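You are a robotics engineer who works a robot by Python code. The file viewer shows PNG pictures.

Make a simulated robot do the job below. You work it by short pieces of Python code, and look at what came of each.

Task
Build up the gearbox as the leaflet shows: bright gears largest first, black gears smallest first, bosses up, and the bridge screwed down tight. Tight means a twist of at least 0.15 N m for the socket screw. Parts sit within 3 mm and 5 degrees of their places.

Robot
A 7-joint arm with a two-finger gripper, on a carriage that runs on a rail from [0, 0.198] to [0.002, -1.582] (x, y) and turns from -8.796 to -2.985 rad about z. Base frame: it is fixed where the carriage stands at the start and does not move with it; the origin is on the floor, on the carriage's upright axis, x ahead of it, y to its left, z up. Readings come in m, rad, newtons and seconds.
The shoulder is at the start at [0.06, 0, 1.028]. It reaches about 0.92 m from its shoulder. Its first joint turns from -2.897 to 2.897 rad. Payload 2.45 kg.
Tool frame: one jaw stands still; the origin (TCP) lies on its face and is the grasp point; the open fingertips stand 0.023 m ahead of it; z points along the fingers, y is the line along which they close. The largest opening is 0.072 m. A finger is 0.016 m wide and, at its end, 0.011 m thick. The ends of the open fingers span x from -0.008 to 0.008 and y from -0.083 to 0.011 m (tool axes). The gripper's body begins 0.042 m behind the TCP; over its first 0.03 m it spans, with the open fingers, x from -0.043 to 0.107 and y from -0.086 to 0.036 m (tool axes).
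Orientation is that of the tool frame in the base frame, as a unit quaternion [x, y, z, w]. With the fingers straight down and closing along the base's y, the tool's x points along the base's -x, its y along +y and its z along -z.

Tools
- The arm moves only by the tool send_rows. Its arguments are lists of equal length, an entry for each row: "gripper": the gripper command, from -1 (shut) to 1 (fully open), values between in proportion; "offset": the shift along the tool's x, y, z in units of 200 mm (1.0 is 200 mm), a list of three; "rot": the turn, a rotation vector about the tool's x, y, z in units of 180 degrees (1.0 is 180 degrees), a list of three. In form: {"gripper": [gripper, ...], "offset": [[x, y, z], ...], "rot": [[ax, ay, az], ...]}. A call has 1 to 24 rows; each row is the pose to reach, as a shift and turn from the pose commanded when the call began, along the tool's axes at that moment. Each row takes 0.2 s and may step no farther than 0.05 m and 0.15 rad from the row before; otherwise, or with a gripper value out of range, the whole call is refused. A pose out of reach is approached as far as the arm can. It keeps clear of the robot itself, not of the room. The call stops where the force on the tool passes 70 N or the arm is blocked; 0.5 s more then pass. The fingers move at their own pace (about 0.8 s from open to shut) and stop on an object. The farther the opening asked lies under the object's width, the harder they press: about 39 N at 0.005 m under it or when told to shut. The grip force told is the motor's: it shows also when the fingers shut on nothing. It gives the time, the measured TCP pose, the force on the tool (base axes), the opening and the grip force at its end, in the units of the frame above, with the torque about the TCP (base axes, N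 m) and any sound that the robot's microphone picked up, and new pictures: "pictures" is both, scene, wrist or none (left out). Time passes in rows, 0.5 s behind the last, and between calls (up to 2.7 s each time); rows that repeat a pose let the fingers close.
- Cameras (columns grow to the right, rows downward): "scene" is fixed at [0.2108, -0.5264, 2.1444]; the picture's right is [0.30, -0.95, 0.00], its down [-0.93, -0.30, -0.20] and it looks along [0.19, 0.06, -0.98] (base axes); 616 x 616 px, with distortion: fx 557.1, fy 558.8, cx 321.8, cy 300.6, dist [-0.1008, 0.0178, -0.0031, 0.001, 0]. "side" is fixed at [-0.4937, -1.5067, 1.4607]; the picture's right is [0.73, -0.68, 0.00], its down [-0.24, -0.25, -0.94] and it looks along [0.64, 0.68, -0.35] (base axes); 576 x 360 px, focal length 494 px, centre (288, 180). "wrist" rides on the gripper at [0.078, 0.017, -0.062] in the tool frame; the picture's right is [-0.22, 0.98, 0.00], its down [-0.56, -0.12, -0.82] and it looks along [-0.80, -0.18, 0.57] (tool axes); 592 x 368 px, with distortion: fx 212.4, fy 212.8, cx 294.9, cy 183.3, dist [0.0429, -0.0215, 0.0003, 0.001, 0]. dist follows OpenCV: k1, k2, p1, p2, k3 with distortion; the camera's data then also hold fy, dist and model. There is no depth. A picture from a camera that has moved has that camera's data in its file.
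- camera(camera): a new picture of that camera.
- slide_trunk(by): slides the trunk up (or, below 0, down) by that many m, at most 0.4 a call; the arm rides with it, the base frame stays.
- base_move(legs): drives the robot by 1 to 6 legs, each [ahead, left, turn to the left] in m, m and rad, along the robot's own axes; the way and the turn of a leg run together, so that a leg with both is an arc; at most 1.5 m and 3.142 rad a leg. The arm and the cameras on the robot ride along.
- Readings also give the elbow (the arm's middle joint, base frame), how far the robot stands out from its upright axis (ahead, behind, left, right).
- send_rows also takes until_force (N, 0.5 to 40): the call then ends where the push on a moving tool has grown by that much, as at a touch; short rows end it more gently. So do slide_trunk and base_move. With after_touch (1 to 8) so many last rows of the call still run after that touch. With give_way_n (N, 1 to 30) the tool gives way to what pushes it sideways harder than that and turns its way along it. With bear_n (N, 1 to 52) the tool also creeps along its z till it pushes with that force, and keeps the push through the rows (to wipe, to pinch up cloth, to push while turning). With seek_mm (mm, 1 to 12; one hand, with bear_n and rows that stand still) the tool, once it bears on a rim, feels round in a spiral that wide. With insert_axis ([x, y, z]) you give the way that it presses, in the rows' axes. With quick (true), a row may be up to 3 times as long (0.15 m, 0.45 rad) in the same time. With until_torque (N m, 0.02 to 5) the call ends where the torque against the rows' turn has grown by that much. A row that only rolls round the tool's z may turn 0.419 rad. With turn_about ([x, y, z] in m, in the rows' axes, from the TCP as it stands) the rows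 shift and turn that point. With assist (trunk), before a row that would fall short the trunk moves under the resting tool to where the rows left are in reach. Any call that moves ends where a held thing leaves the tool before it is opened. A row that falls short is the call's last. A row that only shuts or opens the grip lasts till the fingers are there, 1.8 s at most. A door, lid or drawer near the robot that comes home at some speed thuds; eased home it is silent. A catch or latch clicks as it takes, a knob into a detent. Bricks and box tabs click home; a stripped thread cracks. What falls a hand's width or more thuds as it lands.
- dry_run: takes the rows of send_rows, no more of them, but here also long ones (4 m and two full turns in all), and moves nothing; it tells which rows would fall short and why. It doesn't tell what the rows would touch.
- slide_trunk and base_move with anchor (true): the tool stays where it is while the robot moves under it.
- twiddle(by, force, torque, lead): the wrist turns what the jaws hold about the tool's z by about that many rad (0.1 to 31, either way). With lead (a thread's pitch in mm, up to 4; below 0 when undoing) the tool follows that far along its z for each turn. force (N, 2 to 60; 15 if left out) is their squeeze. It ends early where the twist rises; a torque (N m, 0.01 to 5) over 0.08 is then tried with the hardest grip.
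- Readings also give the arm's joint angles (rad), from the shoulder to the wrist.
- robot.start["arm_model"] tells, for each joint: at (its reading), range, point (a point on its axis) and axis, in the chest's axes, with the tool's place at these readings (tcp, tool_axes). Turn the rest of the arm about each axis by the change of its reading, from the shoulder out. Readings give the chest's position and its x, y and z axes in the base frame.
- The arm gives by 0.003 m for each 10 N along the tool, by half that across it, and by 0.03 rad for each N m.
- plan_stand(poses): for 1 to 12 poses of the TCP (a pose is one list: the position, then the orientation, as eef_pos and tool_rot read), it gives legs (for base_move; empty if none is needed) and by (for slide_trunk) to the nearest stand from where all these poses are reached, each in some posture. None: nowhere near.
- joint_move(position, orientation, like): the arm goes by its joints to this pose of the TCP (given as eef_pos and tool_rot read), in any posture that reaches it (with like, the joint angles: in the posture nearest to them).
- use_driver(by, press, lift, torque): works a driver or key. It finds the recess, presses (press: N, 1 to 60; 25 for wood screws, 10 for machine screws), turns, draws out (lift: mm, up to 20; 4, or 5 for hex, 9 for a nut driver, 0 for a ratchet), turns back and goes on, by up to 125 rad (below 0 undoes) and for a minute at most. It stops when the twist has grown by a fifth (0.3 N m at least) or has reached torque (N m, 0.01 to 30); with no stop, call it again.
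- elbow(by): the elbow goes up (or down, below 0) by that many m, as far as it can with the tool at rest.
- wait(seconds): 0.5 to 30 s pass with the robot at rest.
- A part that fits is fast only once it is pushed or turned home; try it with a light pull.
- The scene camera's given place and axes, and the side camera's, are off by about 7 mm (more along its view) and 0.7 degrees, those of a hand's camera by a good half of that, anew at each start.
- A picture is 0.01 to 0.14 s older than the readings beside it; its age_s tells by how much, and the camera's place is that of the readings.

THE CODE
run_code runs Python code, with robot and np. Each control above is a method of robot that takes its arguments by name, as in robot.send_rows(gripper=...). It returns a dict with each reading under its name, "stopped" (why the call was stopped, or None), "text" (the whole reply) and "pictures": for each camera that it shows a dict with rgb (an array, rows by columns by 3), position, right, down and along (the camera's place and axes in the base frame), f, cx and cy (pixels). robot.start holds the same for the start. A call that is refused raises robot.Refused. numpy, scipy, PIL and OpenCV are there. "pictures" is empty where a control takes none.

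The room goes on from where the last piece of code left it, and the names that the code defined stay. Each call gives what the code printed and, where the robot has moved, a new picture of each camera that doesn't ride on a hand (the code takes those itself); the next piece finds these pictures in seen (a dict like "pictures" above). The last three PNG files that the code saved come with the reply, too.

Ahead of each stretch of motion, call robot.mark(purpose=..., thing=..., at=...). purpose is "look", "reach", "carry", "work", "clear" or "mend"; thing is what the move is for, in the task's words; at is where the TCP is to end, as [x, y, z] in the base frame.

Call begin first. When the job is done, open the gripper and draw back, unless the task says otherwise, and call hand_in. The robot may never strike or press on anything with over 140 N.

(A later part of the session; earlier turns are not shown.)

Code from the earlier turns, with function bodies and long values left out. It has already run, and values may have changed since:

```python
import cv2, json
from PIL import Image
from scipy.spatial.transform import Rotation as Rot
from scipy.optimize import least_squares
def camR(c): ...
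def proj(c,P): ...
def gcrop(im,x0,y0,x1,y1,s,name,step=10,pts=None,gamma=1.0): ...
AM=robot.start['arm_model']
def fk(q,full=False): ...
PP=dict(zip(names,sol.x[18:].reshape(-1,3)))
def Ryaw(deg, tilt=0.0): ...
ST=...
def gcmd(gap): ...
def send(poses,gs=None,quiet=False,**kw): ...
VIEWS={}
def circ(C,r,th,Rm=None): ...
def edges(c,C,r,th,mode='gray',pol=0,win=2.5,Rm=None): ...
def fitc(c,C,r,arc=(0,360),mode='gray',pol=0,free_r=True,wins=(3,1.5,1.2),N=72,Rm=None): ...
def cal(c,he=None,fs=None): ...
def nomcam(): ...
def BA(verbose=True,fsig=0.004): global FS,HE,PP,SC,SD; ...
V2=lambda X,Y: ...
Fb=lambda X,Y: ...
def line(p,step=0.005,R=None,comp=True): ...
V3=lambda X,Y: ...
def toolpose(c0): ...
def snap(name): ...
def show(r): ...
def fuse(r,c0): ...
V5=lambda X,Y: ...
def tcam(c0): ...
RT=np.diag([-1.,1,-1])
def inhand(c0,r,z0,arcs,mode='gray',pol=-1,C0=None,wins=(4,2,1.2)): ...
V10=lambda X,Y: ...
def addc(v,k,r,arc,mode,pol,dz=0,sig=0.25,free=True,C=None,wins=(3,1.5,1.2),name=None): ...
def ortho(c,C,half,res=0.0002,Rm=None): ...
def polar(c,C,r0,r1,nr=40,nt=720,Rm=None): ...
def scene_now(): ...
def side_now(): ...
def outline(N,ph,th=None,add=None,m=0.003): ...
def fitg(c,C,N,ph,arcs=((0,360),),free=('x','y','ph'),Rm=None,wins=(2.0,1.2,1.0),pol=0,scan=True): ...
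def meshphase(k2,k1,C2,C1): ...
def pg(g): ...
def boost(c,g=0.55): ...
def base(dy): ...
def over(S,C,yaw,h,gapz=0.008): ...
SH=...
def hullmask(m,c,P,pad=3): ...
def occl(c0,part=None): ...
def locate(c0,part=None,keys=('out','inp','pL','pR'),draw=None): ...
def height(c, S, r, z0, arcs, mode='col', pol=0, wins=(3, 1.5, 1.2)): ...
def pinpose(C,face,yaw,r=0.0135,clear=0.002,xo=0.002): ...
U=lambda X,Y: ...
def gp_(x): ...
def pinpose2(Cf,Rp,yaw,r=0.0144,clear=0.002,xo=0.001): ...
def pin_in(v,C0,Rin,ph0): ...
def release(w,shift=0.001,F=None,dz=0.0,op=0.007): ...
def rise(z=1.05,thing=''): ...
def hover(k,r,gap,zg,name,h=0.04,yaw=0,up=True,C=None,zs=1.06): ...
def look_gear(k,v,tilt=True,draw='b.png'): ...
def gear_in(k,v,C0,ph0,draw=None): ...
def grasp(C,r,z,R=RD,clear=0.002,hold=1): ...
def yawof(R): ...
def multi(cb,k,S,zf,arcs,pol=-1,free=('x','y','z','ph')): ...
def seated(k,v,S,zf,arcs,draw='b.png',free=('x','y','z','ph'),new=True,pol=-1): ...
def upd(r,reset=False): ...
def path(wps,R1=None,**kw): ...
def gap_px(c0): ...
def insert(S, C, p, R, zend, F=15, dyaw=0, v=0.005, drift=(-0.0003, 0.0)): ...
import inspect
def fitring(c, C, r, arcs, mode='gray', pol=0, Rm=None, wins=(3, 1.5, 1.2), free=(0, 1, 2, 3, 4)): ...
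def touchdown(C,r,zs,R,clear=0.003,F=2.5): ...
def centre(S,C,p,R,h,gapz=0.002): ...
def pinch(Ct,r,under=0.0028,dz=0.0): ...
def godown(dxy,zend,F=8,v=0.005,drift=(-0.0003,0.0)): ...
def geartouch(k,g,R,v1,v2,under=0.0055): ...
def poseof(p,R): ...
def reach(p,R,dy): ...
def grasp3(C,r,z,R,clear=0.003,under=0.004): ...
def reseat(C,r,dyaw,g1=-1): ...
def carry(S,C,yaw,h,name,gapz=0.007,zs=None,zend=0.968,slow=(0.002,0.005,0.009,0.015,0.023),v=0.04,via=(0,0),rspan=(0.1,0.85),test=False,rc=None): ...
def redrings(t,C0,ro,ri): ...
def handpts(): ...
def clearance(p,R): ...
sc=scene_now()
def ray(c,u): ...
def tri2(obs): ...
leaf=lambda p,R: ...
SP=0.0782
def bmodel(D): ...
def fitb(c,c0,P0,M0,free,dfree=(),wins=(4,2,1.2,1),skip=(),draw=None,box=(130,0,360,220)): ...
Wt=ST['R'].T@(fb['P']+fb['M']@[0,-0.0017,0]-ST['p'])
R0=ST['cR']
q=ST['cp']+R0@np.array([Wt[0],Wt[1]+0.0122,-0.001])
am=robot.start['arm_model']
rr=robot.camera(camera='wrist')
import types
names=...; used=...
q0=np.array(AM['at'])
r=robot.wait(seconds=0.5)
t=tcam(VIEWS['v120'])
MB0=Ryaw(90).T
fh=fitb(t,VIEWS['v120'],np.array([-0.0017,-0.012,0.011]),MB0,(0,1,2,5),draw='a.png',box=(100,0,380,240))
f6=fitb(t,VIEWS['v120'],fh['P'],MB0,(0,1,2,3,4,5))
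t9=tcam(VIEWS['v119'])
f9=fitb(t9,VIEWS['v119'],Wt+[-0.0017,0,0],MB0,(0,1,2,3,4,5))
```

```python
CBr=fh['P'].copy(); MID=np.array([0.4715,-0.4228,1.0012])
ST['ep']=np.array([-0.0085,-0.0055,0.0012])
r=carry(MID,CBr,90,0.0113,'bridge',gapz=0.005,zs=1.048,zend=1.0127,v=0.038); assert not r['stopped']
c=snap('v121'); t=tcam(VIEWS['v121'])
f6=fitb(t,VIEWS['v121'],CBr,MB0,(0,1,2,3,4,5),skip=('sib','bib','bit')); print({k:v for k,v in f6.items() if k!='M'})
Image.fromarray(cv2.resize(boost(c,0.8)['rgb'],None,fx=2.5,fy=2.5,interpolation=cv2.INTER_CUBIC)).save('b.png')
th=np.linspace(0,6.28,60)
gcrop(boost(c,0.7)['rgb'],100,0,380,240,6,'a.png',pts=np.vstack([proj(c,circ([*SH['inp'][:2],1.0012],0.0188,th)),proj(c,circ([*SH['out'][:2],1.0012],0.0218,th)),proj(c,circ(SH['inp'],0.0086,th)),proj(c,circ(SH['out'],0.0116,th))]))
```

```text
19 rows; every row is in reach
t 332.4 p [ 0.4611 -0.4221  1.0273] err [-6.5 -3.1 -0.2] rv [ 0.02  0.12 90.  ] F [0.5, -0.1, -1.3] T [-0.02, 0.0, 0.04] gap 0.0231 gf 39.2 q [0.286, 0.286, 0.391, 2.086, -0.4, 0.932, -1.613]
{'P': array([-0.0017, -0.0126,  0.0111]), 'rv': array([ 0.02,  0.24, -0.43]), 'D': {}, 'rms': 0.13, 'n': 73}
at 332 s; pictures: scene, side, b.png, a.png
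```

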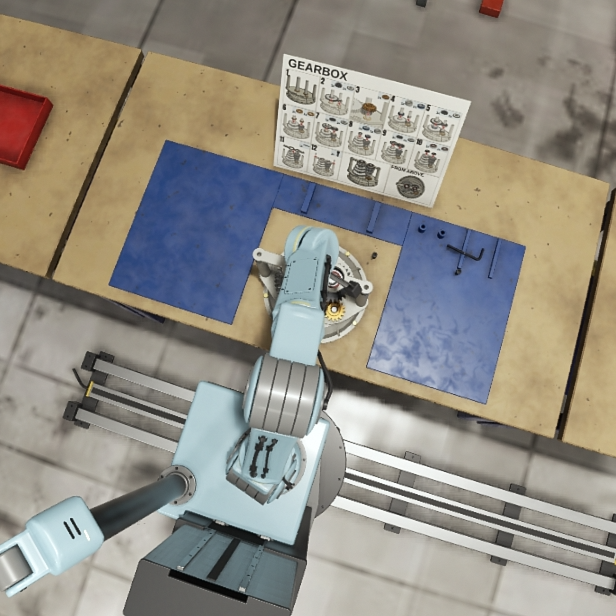

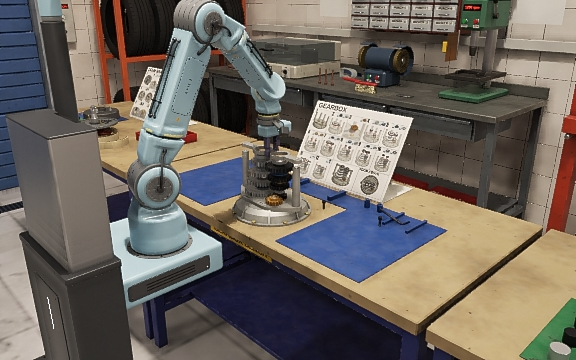

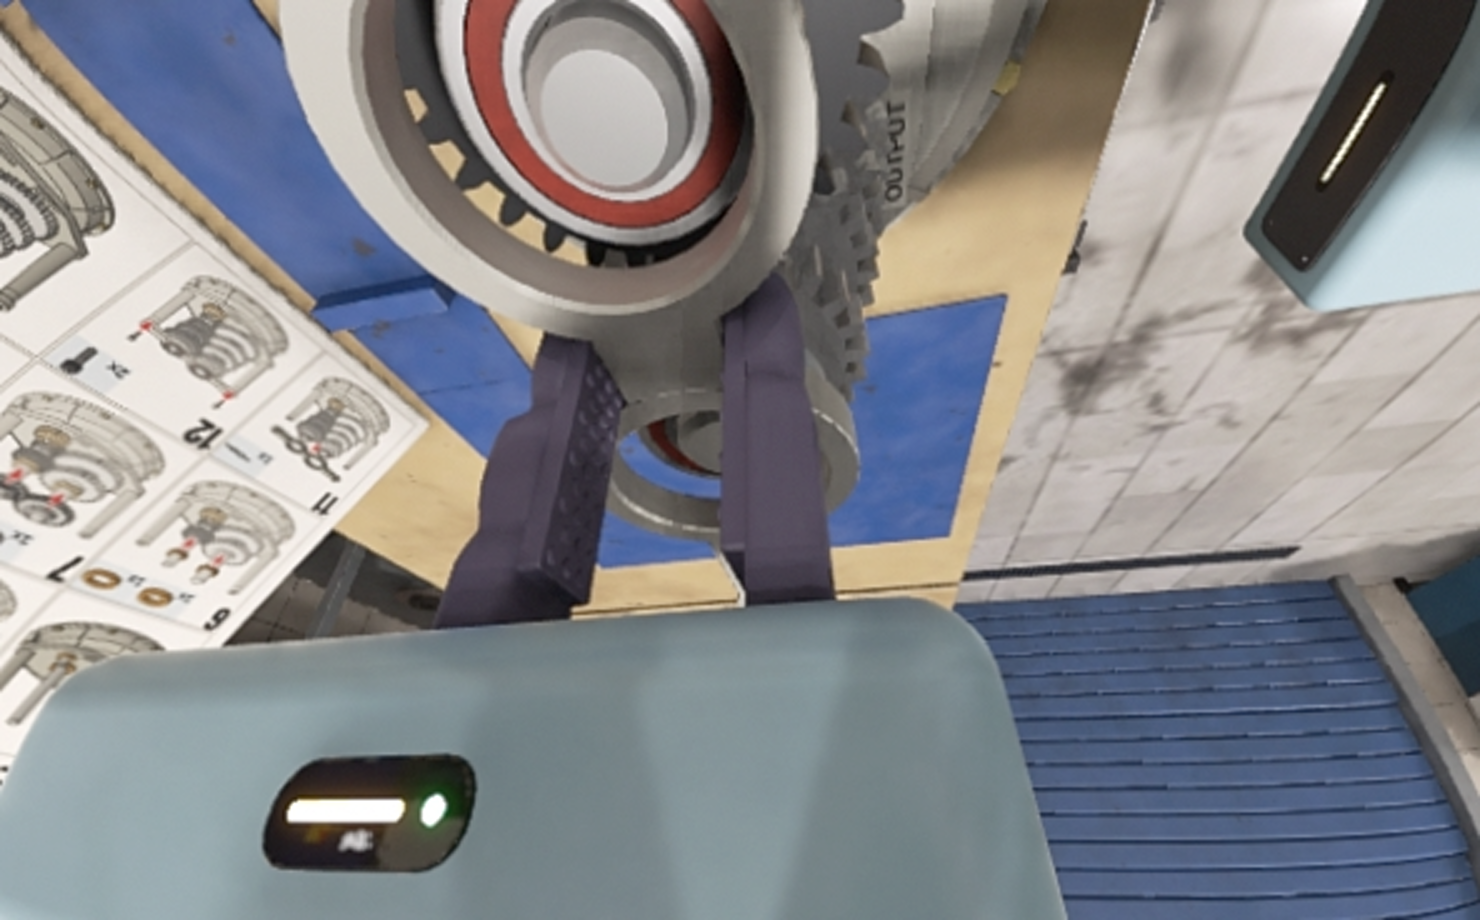

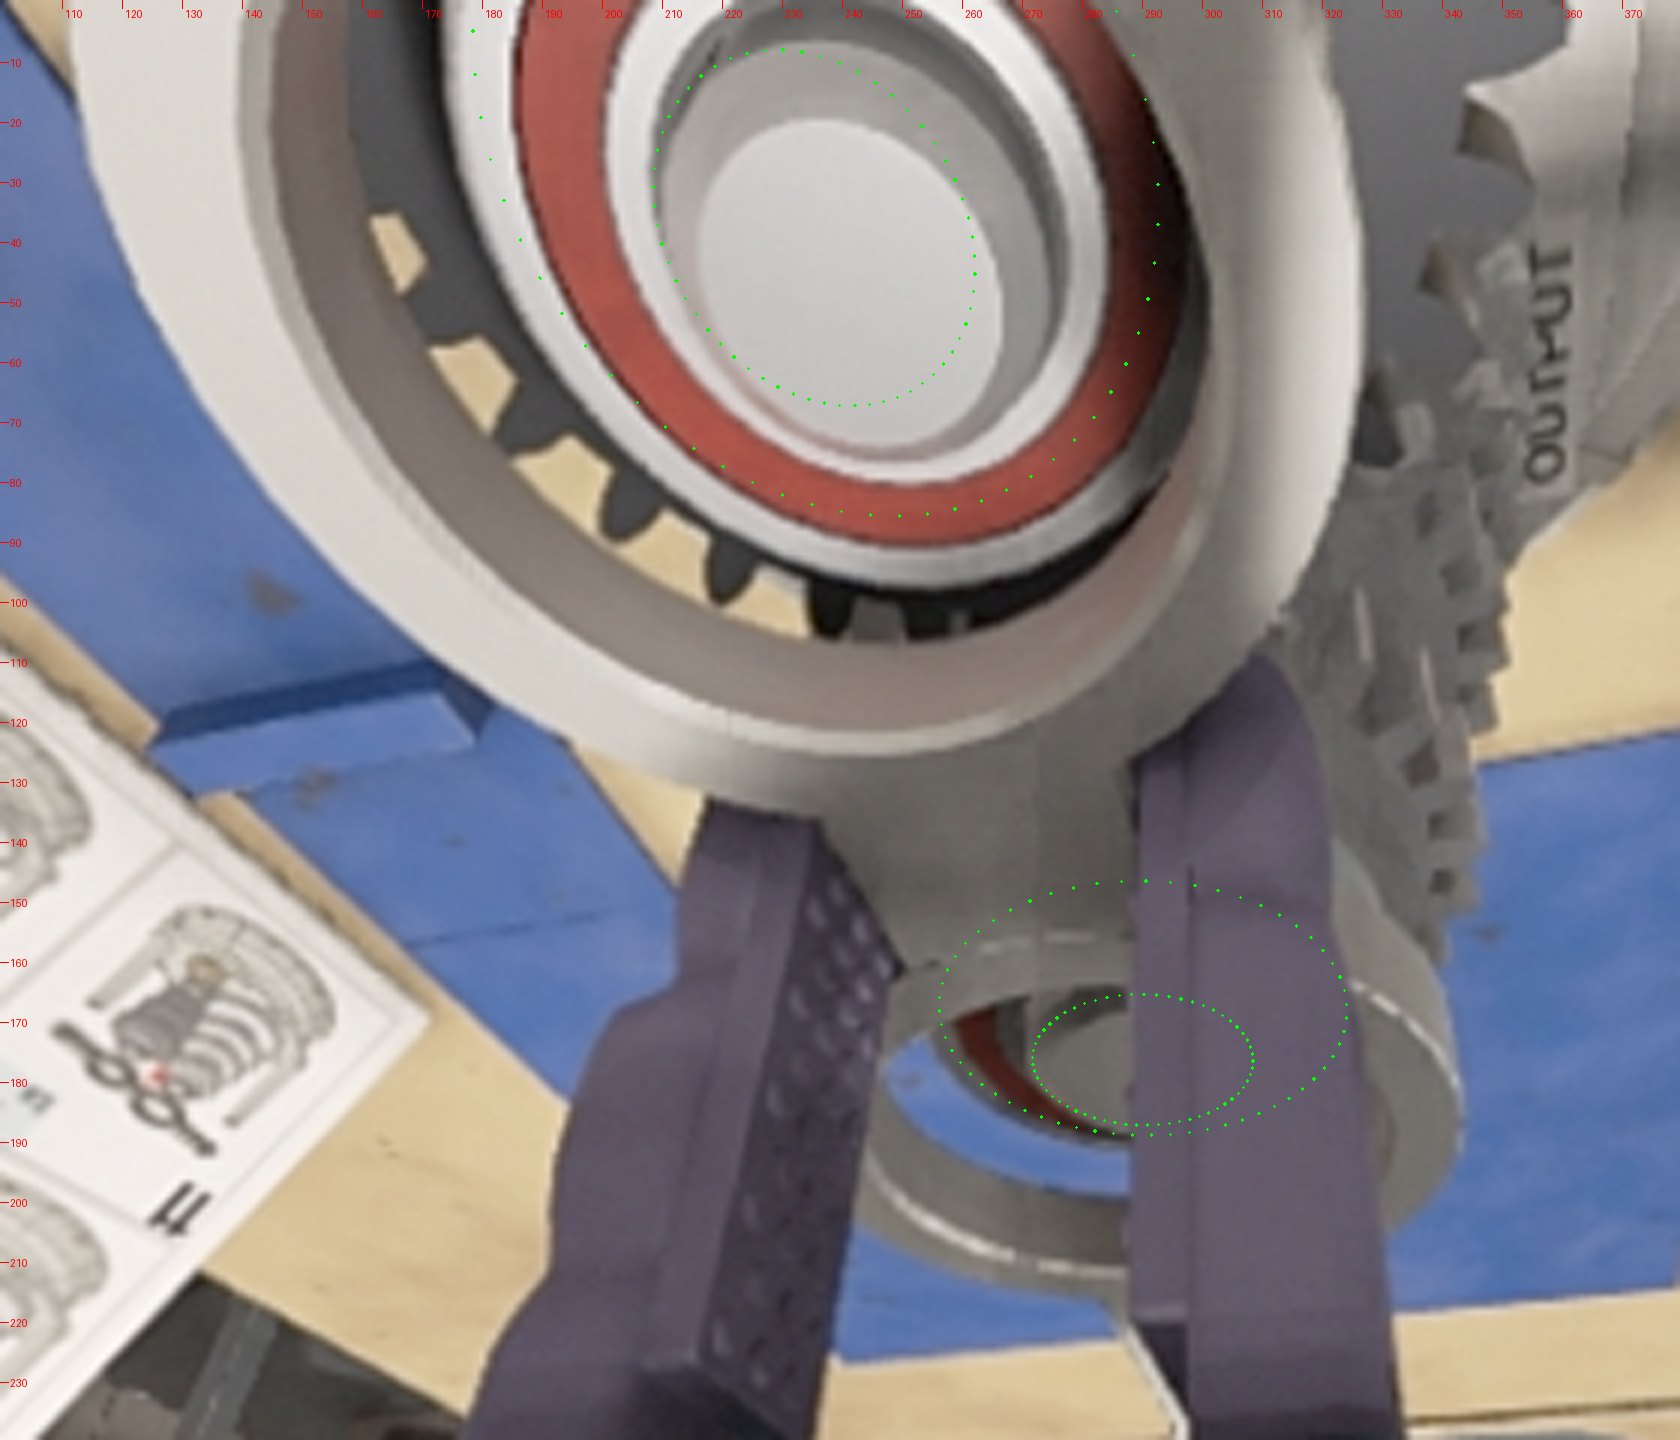

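```python
def redimg(t):
    im=t['rgb'].astype(float); red=np.clip((im[...,0]-0.5*(im[...,1]+im[...,2]))/(im.sum(-1)/3+15)*150,0,255)
    tt=dict(t); tt['rgb']=np.repeat(red[...,None],3,-1).astype(np.uint8); return tt
def bearings(v,P0,free=(0,1,2,5),draw=None,wins=(7,4,2,1.2),arcs_s=((-35,185),),arcs_b=((10,75),)):
    t=tcam(VIEWS[v]); tt=redimg(t); x=np.zeros(6); free=list(free)
    F=[(-SP/2,0.0188,-1,arcs_s),(-SP/2,0.0148,1,arcs_s),(SP/2,0.0218,-1,arcs_b),(SP/2,0.0178,1,arcs_b)]
    def geo(x):
        M=MB0@Rot.from_rotvec(x[3:]/0.04).as_matrix(); return P0+MB0@x[:3],M
    m=occl(VIEWS[v])
    for win in wins:
        P,M=geo(x); E=[]
        for cy,rr,pol,arcs in F:
            th=np.concatenate([np.radians(np.arange(a,b,3.)) for a,b in arcs])
            e,n,ok,g=edges(tt,P+M@[0,cy,0],rr,th,'gray',pol,win,M); ij=np.clip(np.round(e).astype(int),0,[591,367]); ok&=(g>15)&(m[ij[:,1],ij[:,0]]==0)&(e[:,1]>3); E.append((cy,rr,th[ok],e[ok],n[ok]))
        def f(y):
            xx=x.copy(); xx[free]=y; P,M=geo(xx); return np.concatenate([((proj(t,circ(P+M@[0,cy,0],rr,th,M))-e)*n).sum(1) for cy,rr,th,e,n in E if len(th)])
        so=least_squares(f,x[free],x_scale=1e-3,loss='cauchy',f_scale=0.4); x[free]=so.x
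    P,M=geo(x); print('bearings mid',P,'rv',np.degrees(x[3:]/0.04).round(2),'rms',np.median(np.abs(so.fun)).round(2),[len(e[2]) for e in E])
    if draw: gcrop(boost(t,0.7)['rgb'],100,0,380,240,6,draw,pts=np.vstack([proj(t,circ(P+M@[0,cy,0],rr,th,M)) for cy,rr,th,e,n in E if len(th)]))
    return P,M
P0=ST['R'].T@(MID-ST['p']); print('by readings',P0,'bridge',CBr)
Pb,Mb=bearings('v121',P0+[-0.0015,0.0015,0],draw='a.png')
bearings('v121',Pb,free=(0,1,2)); bearings('v121',Pb,free=(0,1,2,3,4,5))
ft=fitc(t,Pb+Mb@[0,-SP/2,0.0053],0.008,[(0,360)],'gray',0,Rm=RT); print('shaft top',ft['C'],ft['r'],Pb+Mb@[0,-SP/2,0.0053])
print('picture shift of the bridge since the grip:')
for v in ('v120','v121'):
    ff=fitb(tcam(VIEWS[v]),VIEWS[v],CBr,MB0,(0,1,2,5),skip=('sib','bit'),wins=(1.5,1)); print(v,{k:v for k,v in ff.items() if k!='M'})
```

```text
by readings [ 0.0006 -0.0104  0.0261] bridge [-0.0017 -0.0123  0.0112]
bearings mid [-0.0016 -0.0093  0.0261] rv [0.   0.   0.42] rms 0.37 [67, 69, 15, 11]
bearings mid [-0.0017 -0.0096  0.0263] rv [0. 0. 0.] rms 0.36 [66, 70, 14, 12]
bearings mid [-0.0008 -0.0075  0.0237] rv [2.28 1.96 2.74] rms 0.29 [66, 67, 6, 10]
shaft top [ 0.0368 -0.0096  0.0208] 0.008443236751270457 [ 0.0375 -0.0096  0.0208]
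picture shift of the bridge since the grip:
v120 {'P': array([-0.0018, -0.0123,  0.0112]), 'rv': array([ 0.  ,  0.  , -0.01]), 'D': {}, 'rms': 0.21, 'n': 83}
v121 {'P': array([-0.0017, -0.0126,  0.0112]), 'rv': array([ 0.  ,  0.  , -0.41]), 'D': {}, 'rms': 0.16, 'n': 85}
at 332 s; pictures: a.png
```

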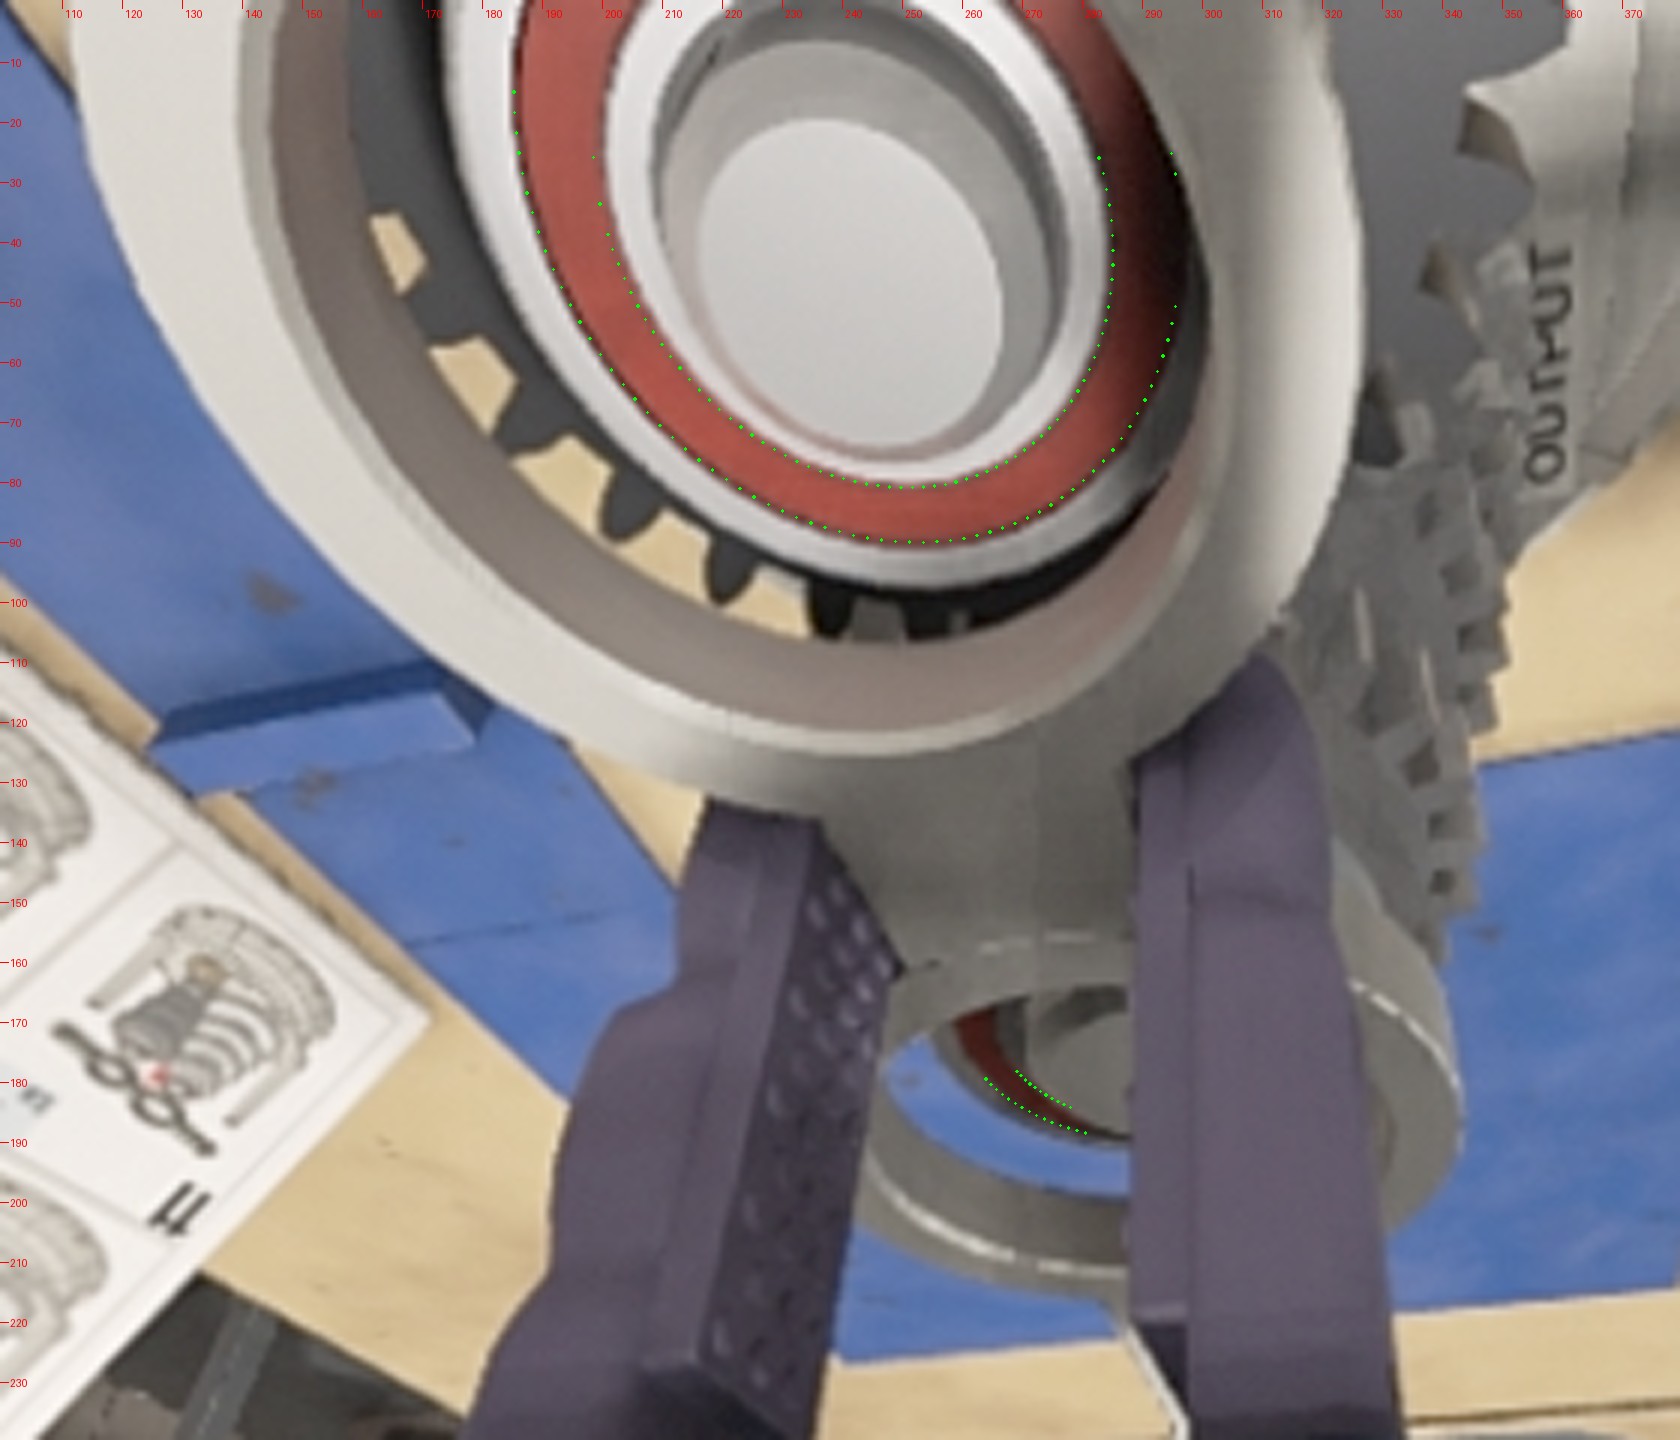

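```python
def scene_avg(n=4):
    s=scene_now(); s['rgb']=np.mean([s['rgb']]+[scene_now()['rgb'] for _ in range(n-1)],0).astype(np.uint8); return s
def holes(s,z,dx=0.0):
    o=[]
    for k in ('pL','pR'):
        C0=np.array([SH[k][0]+dx,SH[k][1],z]); f=fitc(s,C0,0.0045,(0,360),'gray',0,wins=(1.5,1.2,1.0))
        g=fitc(s,f['C'],0.0145,[(10,170)] if k=='pL' else [(190,350)],'gray',0,wins=(1.5,1.2,1.0)); print(k,'hole',f['C'],round(f['r'],4),'end',g['C'],round(g['r'],4)); o.append(f['C'])
    print('heading',np.degrees(np.arctan2(-(o[0][0]-o[1][0]),o[0][1]-o[1][1])).round(2),'mid',(o[0]+o[1])/2); return o
print('posts, bare:'); holes(sc,0.9902)
s2=scene_avg(); print('bridge:'); o=holes(s2,1.0162,0.0028)
Image.fromarray(np.vstack([np.hstack([ortho(s_,np.array([*SH[k][:2],z]),0.03,0.0001) for k in ('pL','pR')]) for s_,z in ((sc,0.9902),(s2,1.0162))])).save('a.png')
Image.fromarray(np.hstack([np.array(gcrop(VIEWS[v]['rgb'],235,150,350,245,6,None)) for v in ('v120','v121')])).save('b.png')
```

```text
posts, bare:
pL hole [ 0.4708 -0.2979  0.9902] 0.0047 end [ 0.4717 -0.2967  0.9902] 0.0102
pR hole [ 0.4707 -0.5351  0.9902] 0.0049 end [ 0.4617 -0.5222  0.9902] 0.0268
heading -0.03 mid [ 0.4708 -0.4165  0.9902]
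bridge:
pL hole [ 0.4741 -0.2982  1.0162] 0.0047 end [ 0.4743 -0.2984  1.0162] 0.0141
pR hole [ 0.4739 -0.5359  1.0162] 0.005 end [ 0.4742 -0.5359  1.0162] 0.0135
heading -0.06 mid [ 0.474  -0.417   1.0162]
at 332 s; pictures: a.png, b.png
```

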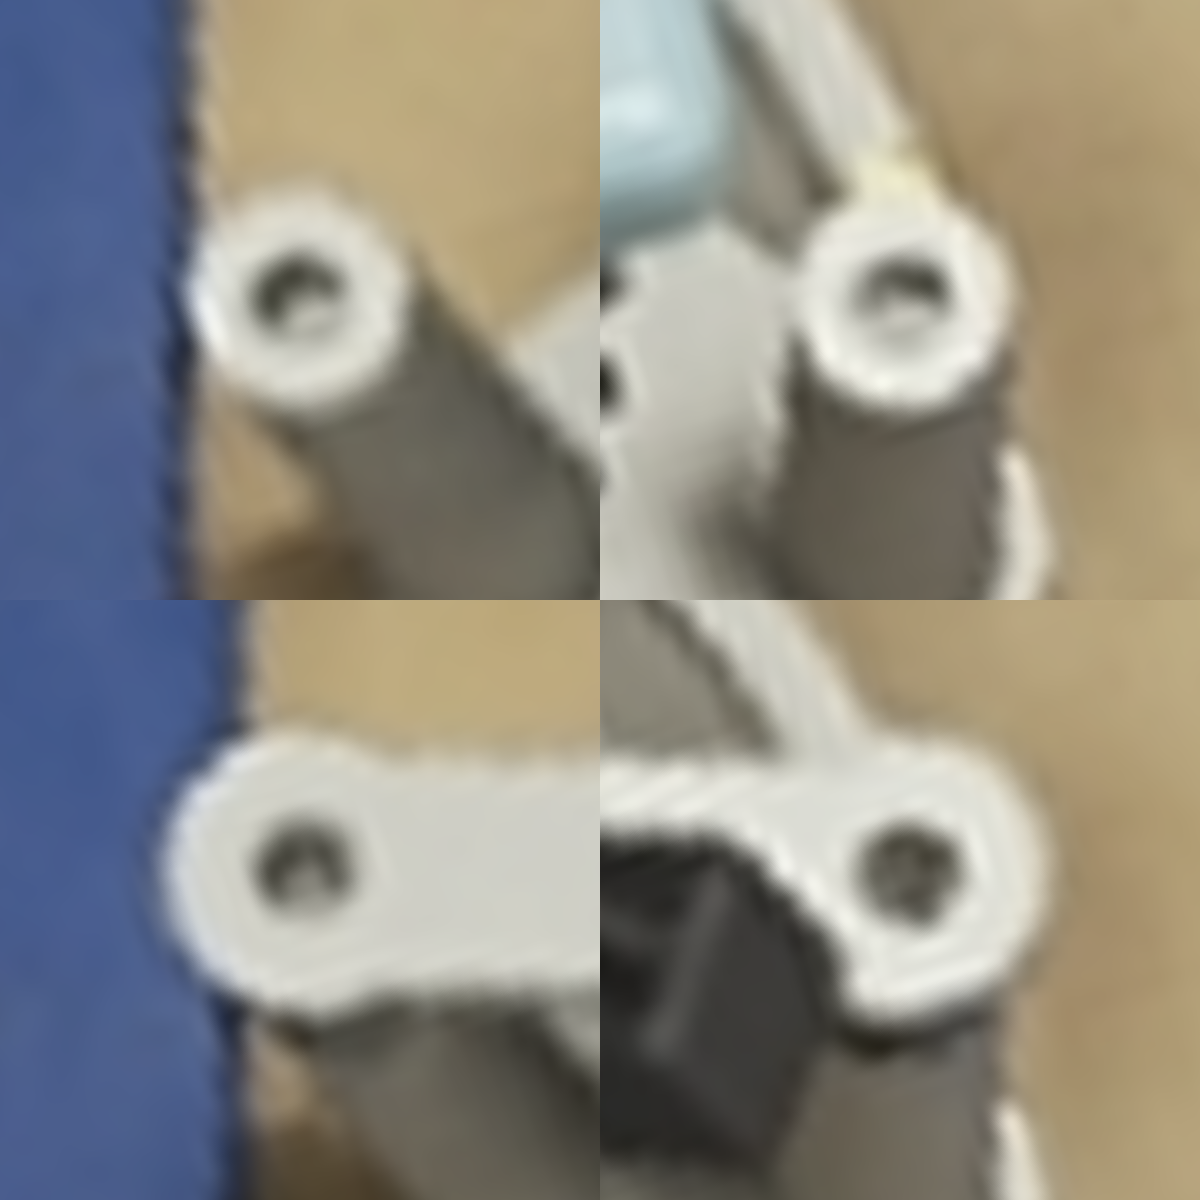

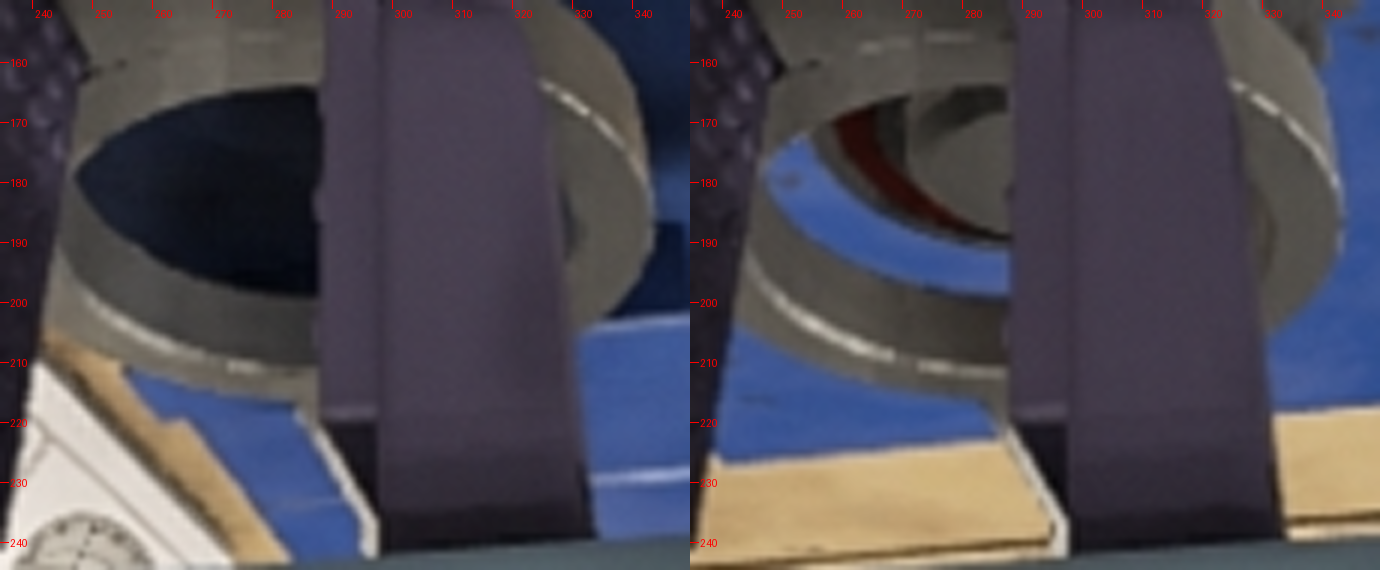

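```python
ST['ep']=ST['p']-ST['cp']
r=send(path([ST['p']+[-0.003,0.0003,-0.002]],None,acc=0.002,v=0.003))
c=snap('v122'); Pb,Mb=bearings('v122',np.array([-0.0014,-0.0124,0.024]),free=(0,1,2)); print(Pb-CBr)
o=holes(scene_avg(),1.0012+Pb[2]-CBr[2])
```

```text
t 333.2 p [ 0.4578 -0.4217  1.026 ] err [-6.9 -3.   0.5] rv [ 0.01  0.16 90.  ] F [-0.5, -0.3, -2.7] T [0.01, 0.04, -0.01] gap 0.0231 gf 38.9 q [0.286, 0.281, 0.393, 2.098, -0.396, 0.922, -1.607]
bearings mid [-0.0018 -0.0126  0.0249] rv [0. 0. 0.] rms 0.37 [70, 70, 13, 11]
[-0.0001 -0.0002  0.0137]
pL hole [ 0.4712 -0.2986  1.0149] 0.0045 end [ 0.471  -0.2978  1.0149] 0.0135
pR hole [ 0.4708 -0.5361  1.0149] 0.0044 end [ 0.4711 -0.5359  1.0149] 0.0136
heading -0.11 mid [ 0.471  -0.4173  1.0149]
at 333 s; pictures: scene, side
```

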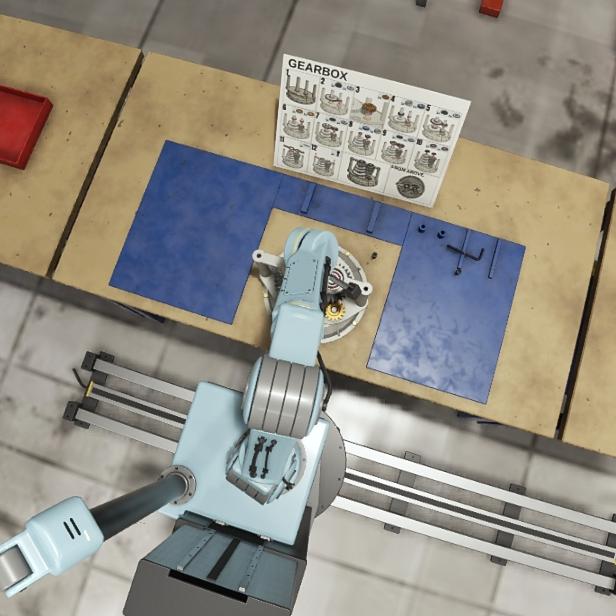

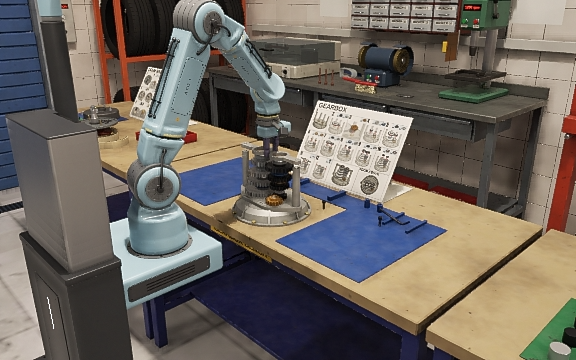

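```python
r=godown([0.0,0.0003],1.0108,F=10,v=0.003,drift=(-0.001,0))
c=snap('v123'); Pb,Mb=bearings('v123',np.array([-0.0017,-0.0124,0.0118]),free=(0,1,2),draw='a.png',arcs_b=((0,75),)); print(Pb-CBr)
o=holes(scene_avg(),1.002)
```

```text
t 335.0 p [ 0.4577 -0.4225  1.0132] err [-6.8 -4.1  2.9] rv [-0.06  0.14 90.07] F [0.3, -0.7, 6.3] T [0.37, -0.02, 0.2] gap 0.0231 gf 38.8 q [0.279, 0.304, 0.386, 2.115, -0.398, 0.874, -1.581]
bearings mid [-0.001  -0.012   0.0114] rv [0. 0. 0.] rms 0.36 [74, 48, 15, 9]
[0.0008 0.0004 0.0003]
pL hole [ 0.4703 -0.2976  1.002 ] 0.0043 end [ 0.4706 -0.2967  1.002 ] 0.013
pR hole [ 0.4704 -0.5351  1.002 ] 0.0048 end [ 0.4713 -0.5357  1.002 ] 0.0134
heading 0.02 mid [ 0.4703 -0.4164  1.002 ]
at 335 s; pictures: scene, side, a.png
```

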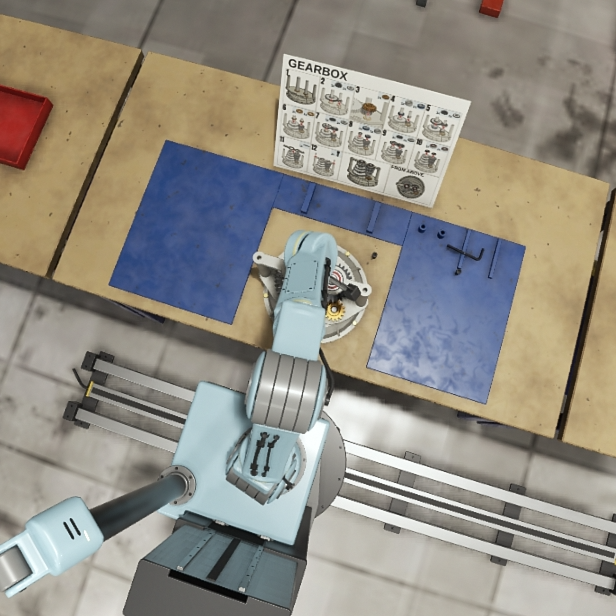

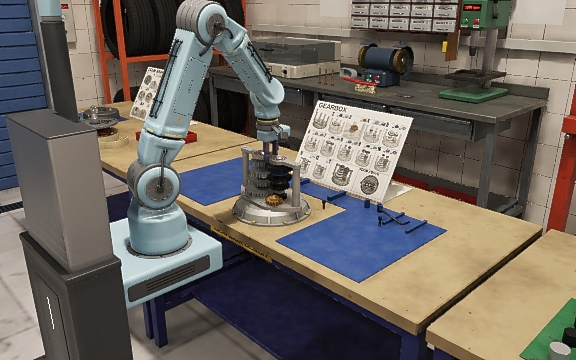

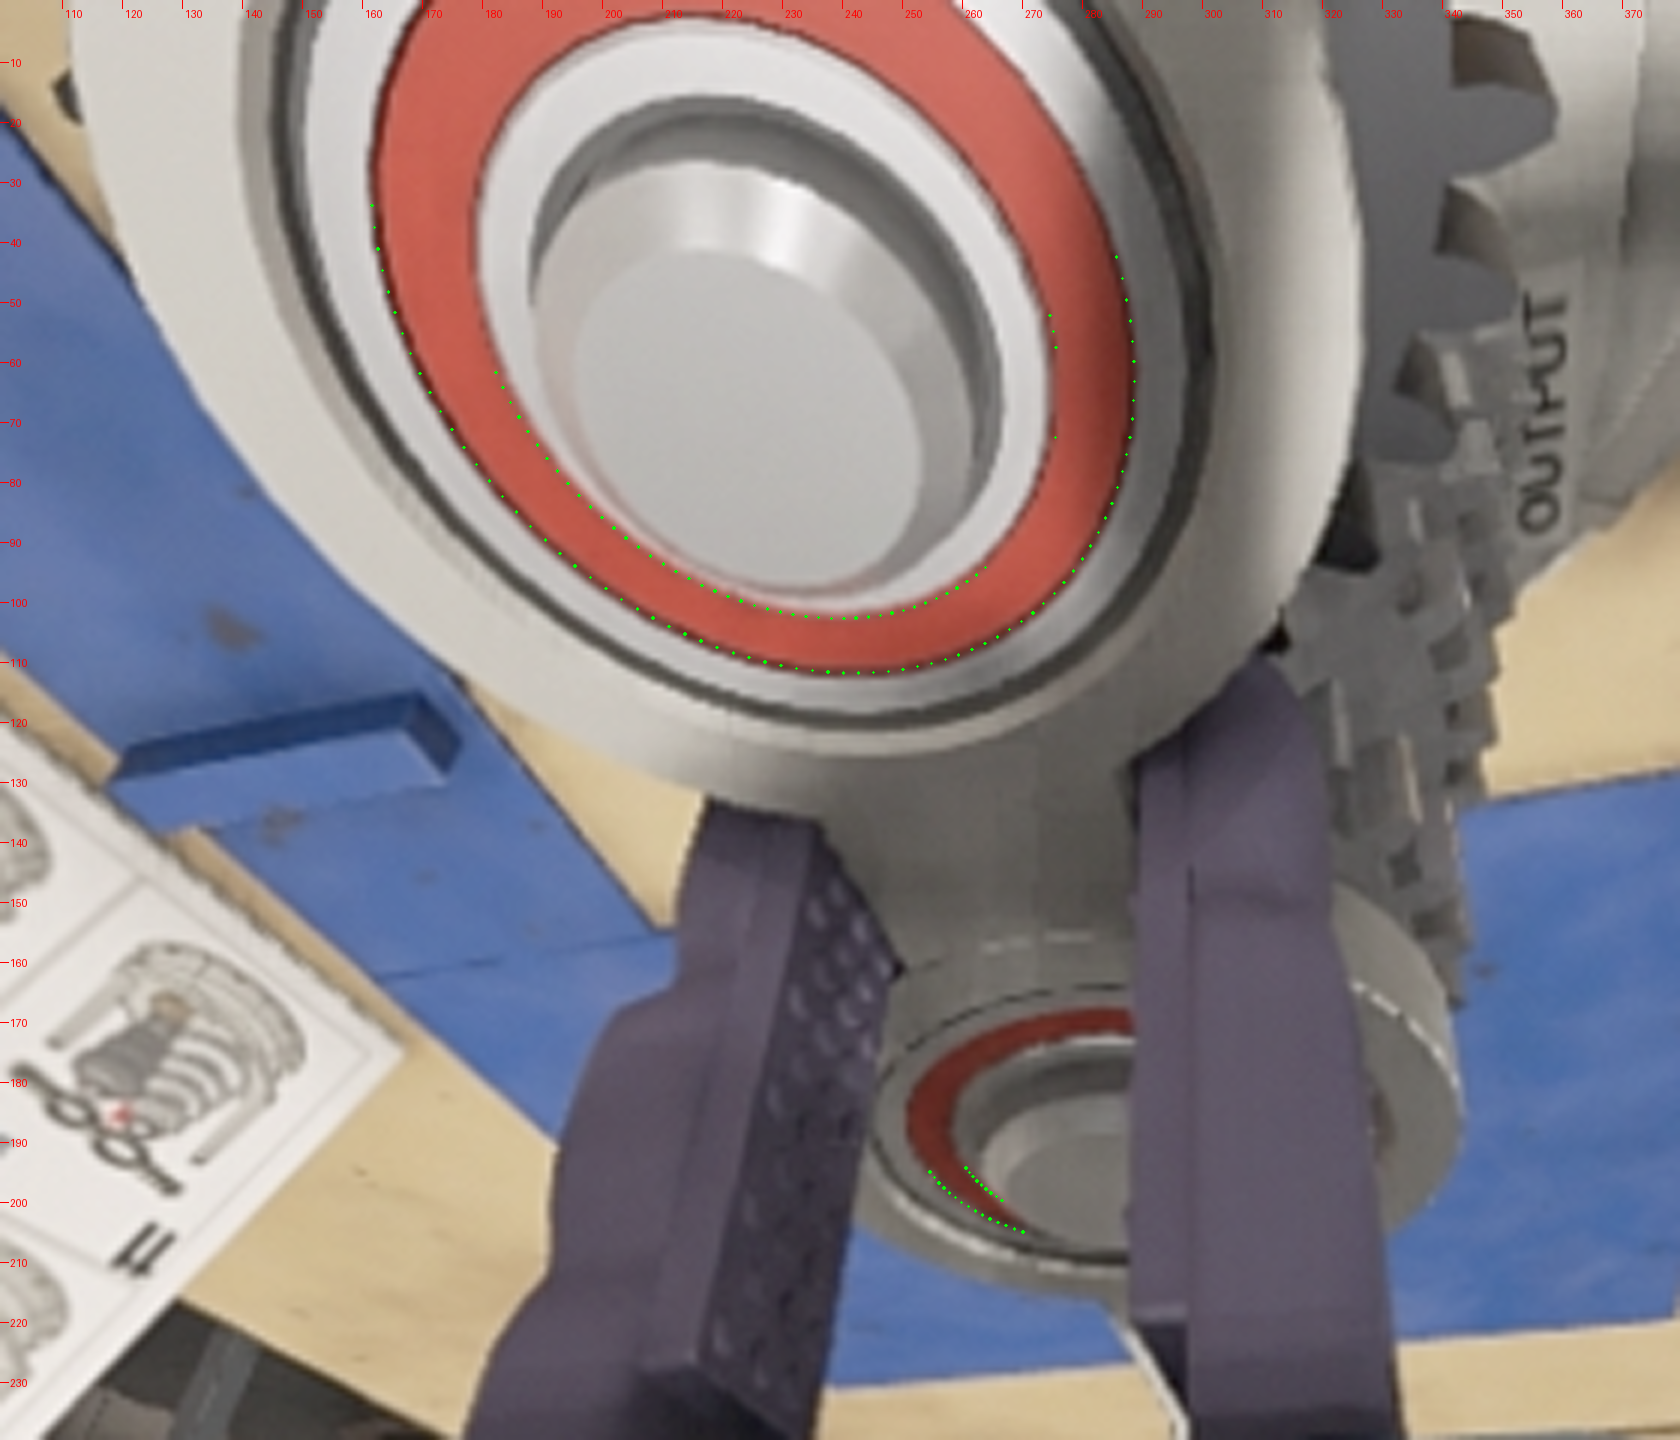

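```python
robot.mark(purpose='clear',thing='bridge',at=[float(x) for x in ST['p']])
R0=ST['cR']; cp=ST['cp']
r=send([(cp+R0[:,1]*0.0003,R0),(cp+R0[:,1]*0.002+[0,0,0.001],R0),(cp+R0[:,1]*0.004+[0,0,0.002],R0)],[gcmd(0.033)]*3)
c=snap('v124'); s2=scene_avg(); o=holes(s2,1.002)
# close-ups of the screws from earlier wrist pictures
best={}
for k in ('s1','s2'):
    L=[]
    for v in VIEWS:
        try: cv=cal(VIEWS[v])
        except Exception: continue
        d=np.linalg.norm(PP[k]-cv['position']); u=proj(cv,PP[k])[0]
        if ((PP[k]-cv['position'])@camR(cv)[2])>0.5*d and 15<u[0]<577 and 20<u[1]<225 and occl(VIEWS[v])[int(u[1]),int(u[0])]==0: L.append((d,v,u))
    L.sort(key=lambda a:a[0]); best[k]=L[:4]; print(k,[(round(a[0],3),a[1]) for a in L[:8]])
rows=[]
for k in best:
    rows.append(np.hstack([cv2.resize(np.array(gcrop(boost(cal(VIEWS[v]),0.6)['rgb'],u[0]-25,max(0,u[1]-38),u[0]+25,max(0,u[1]-38)+55,7,None)),(350,385)) for d,v,u in best[k]]))
Image.fromarray(np.vstack(rows)).save('a.png')
c=cal(VIEWS['v119']); Image.fromarray(cv2.resize(VIEWS['v118']['rgb'][190:260,90:170],None,fx=10,fy=10,interpolation=cv2.INTER_CUBIC)).save('b.png')
```

```text
t 336.6 p [ 0.4545 -0.4232  1.013 ] err [-6.  -4.8  0.7] rv [-0.09  0.09 90.06] F [0.8, 0.3, -0.4] T [-0.02, 0.01, -0.01] gap 0.0331 gf 0.0 q [0.283, 0.295, 0.387, 2.129, -0.393, 0.867, -1.583]
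pL hole [ 0.4711 -0.2973  1.002 ] 0.0044 end [ 0.4708 -0.2967  1.002 ] 0.0131
pR hole [ 0.4706 -0.5351  1.002 ] 0.0047 end [ 0.4714 -0.5353  1.002 ] 0.0137
heading -0.11 mid [ 0.4709 -0.4162  1.002 ]
s1 [(np.float64(0.179), 'v40'), (np.float64(0.182), 'v44'), (np.float64(0.182), 'v45'), (np.float64(0.19), 'v39'), (np.float64(0.231), 'v42'), (np.float64(0.268), 'v12'), (np.float64(0.282), 'v15'), (np.float64(0.282), 'v16')]
s2 [(np.float64(0.17), 'v40'), (np.float64(0.189), 'v39'), (np.float64(0.2), 'v93'), (np.float64(0.223), 'v42'), (np.float64(0.41), 'v21'), (np.float64(0.415), 'v34'), (np.float64(0.415), 'v20'), (np.float64(0.417), 'v15')]
at 337 s; pictures: scene, side, a.png, b.png
```

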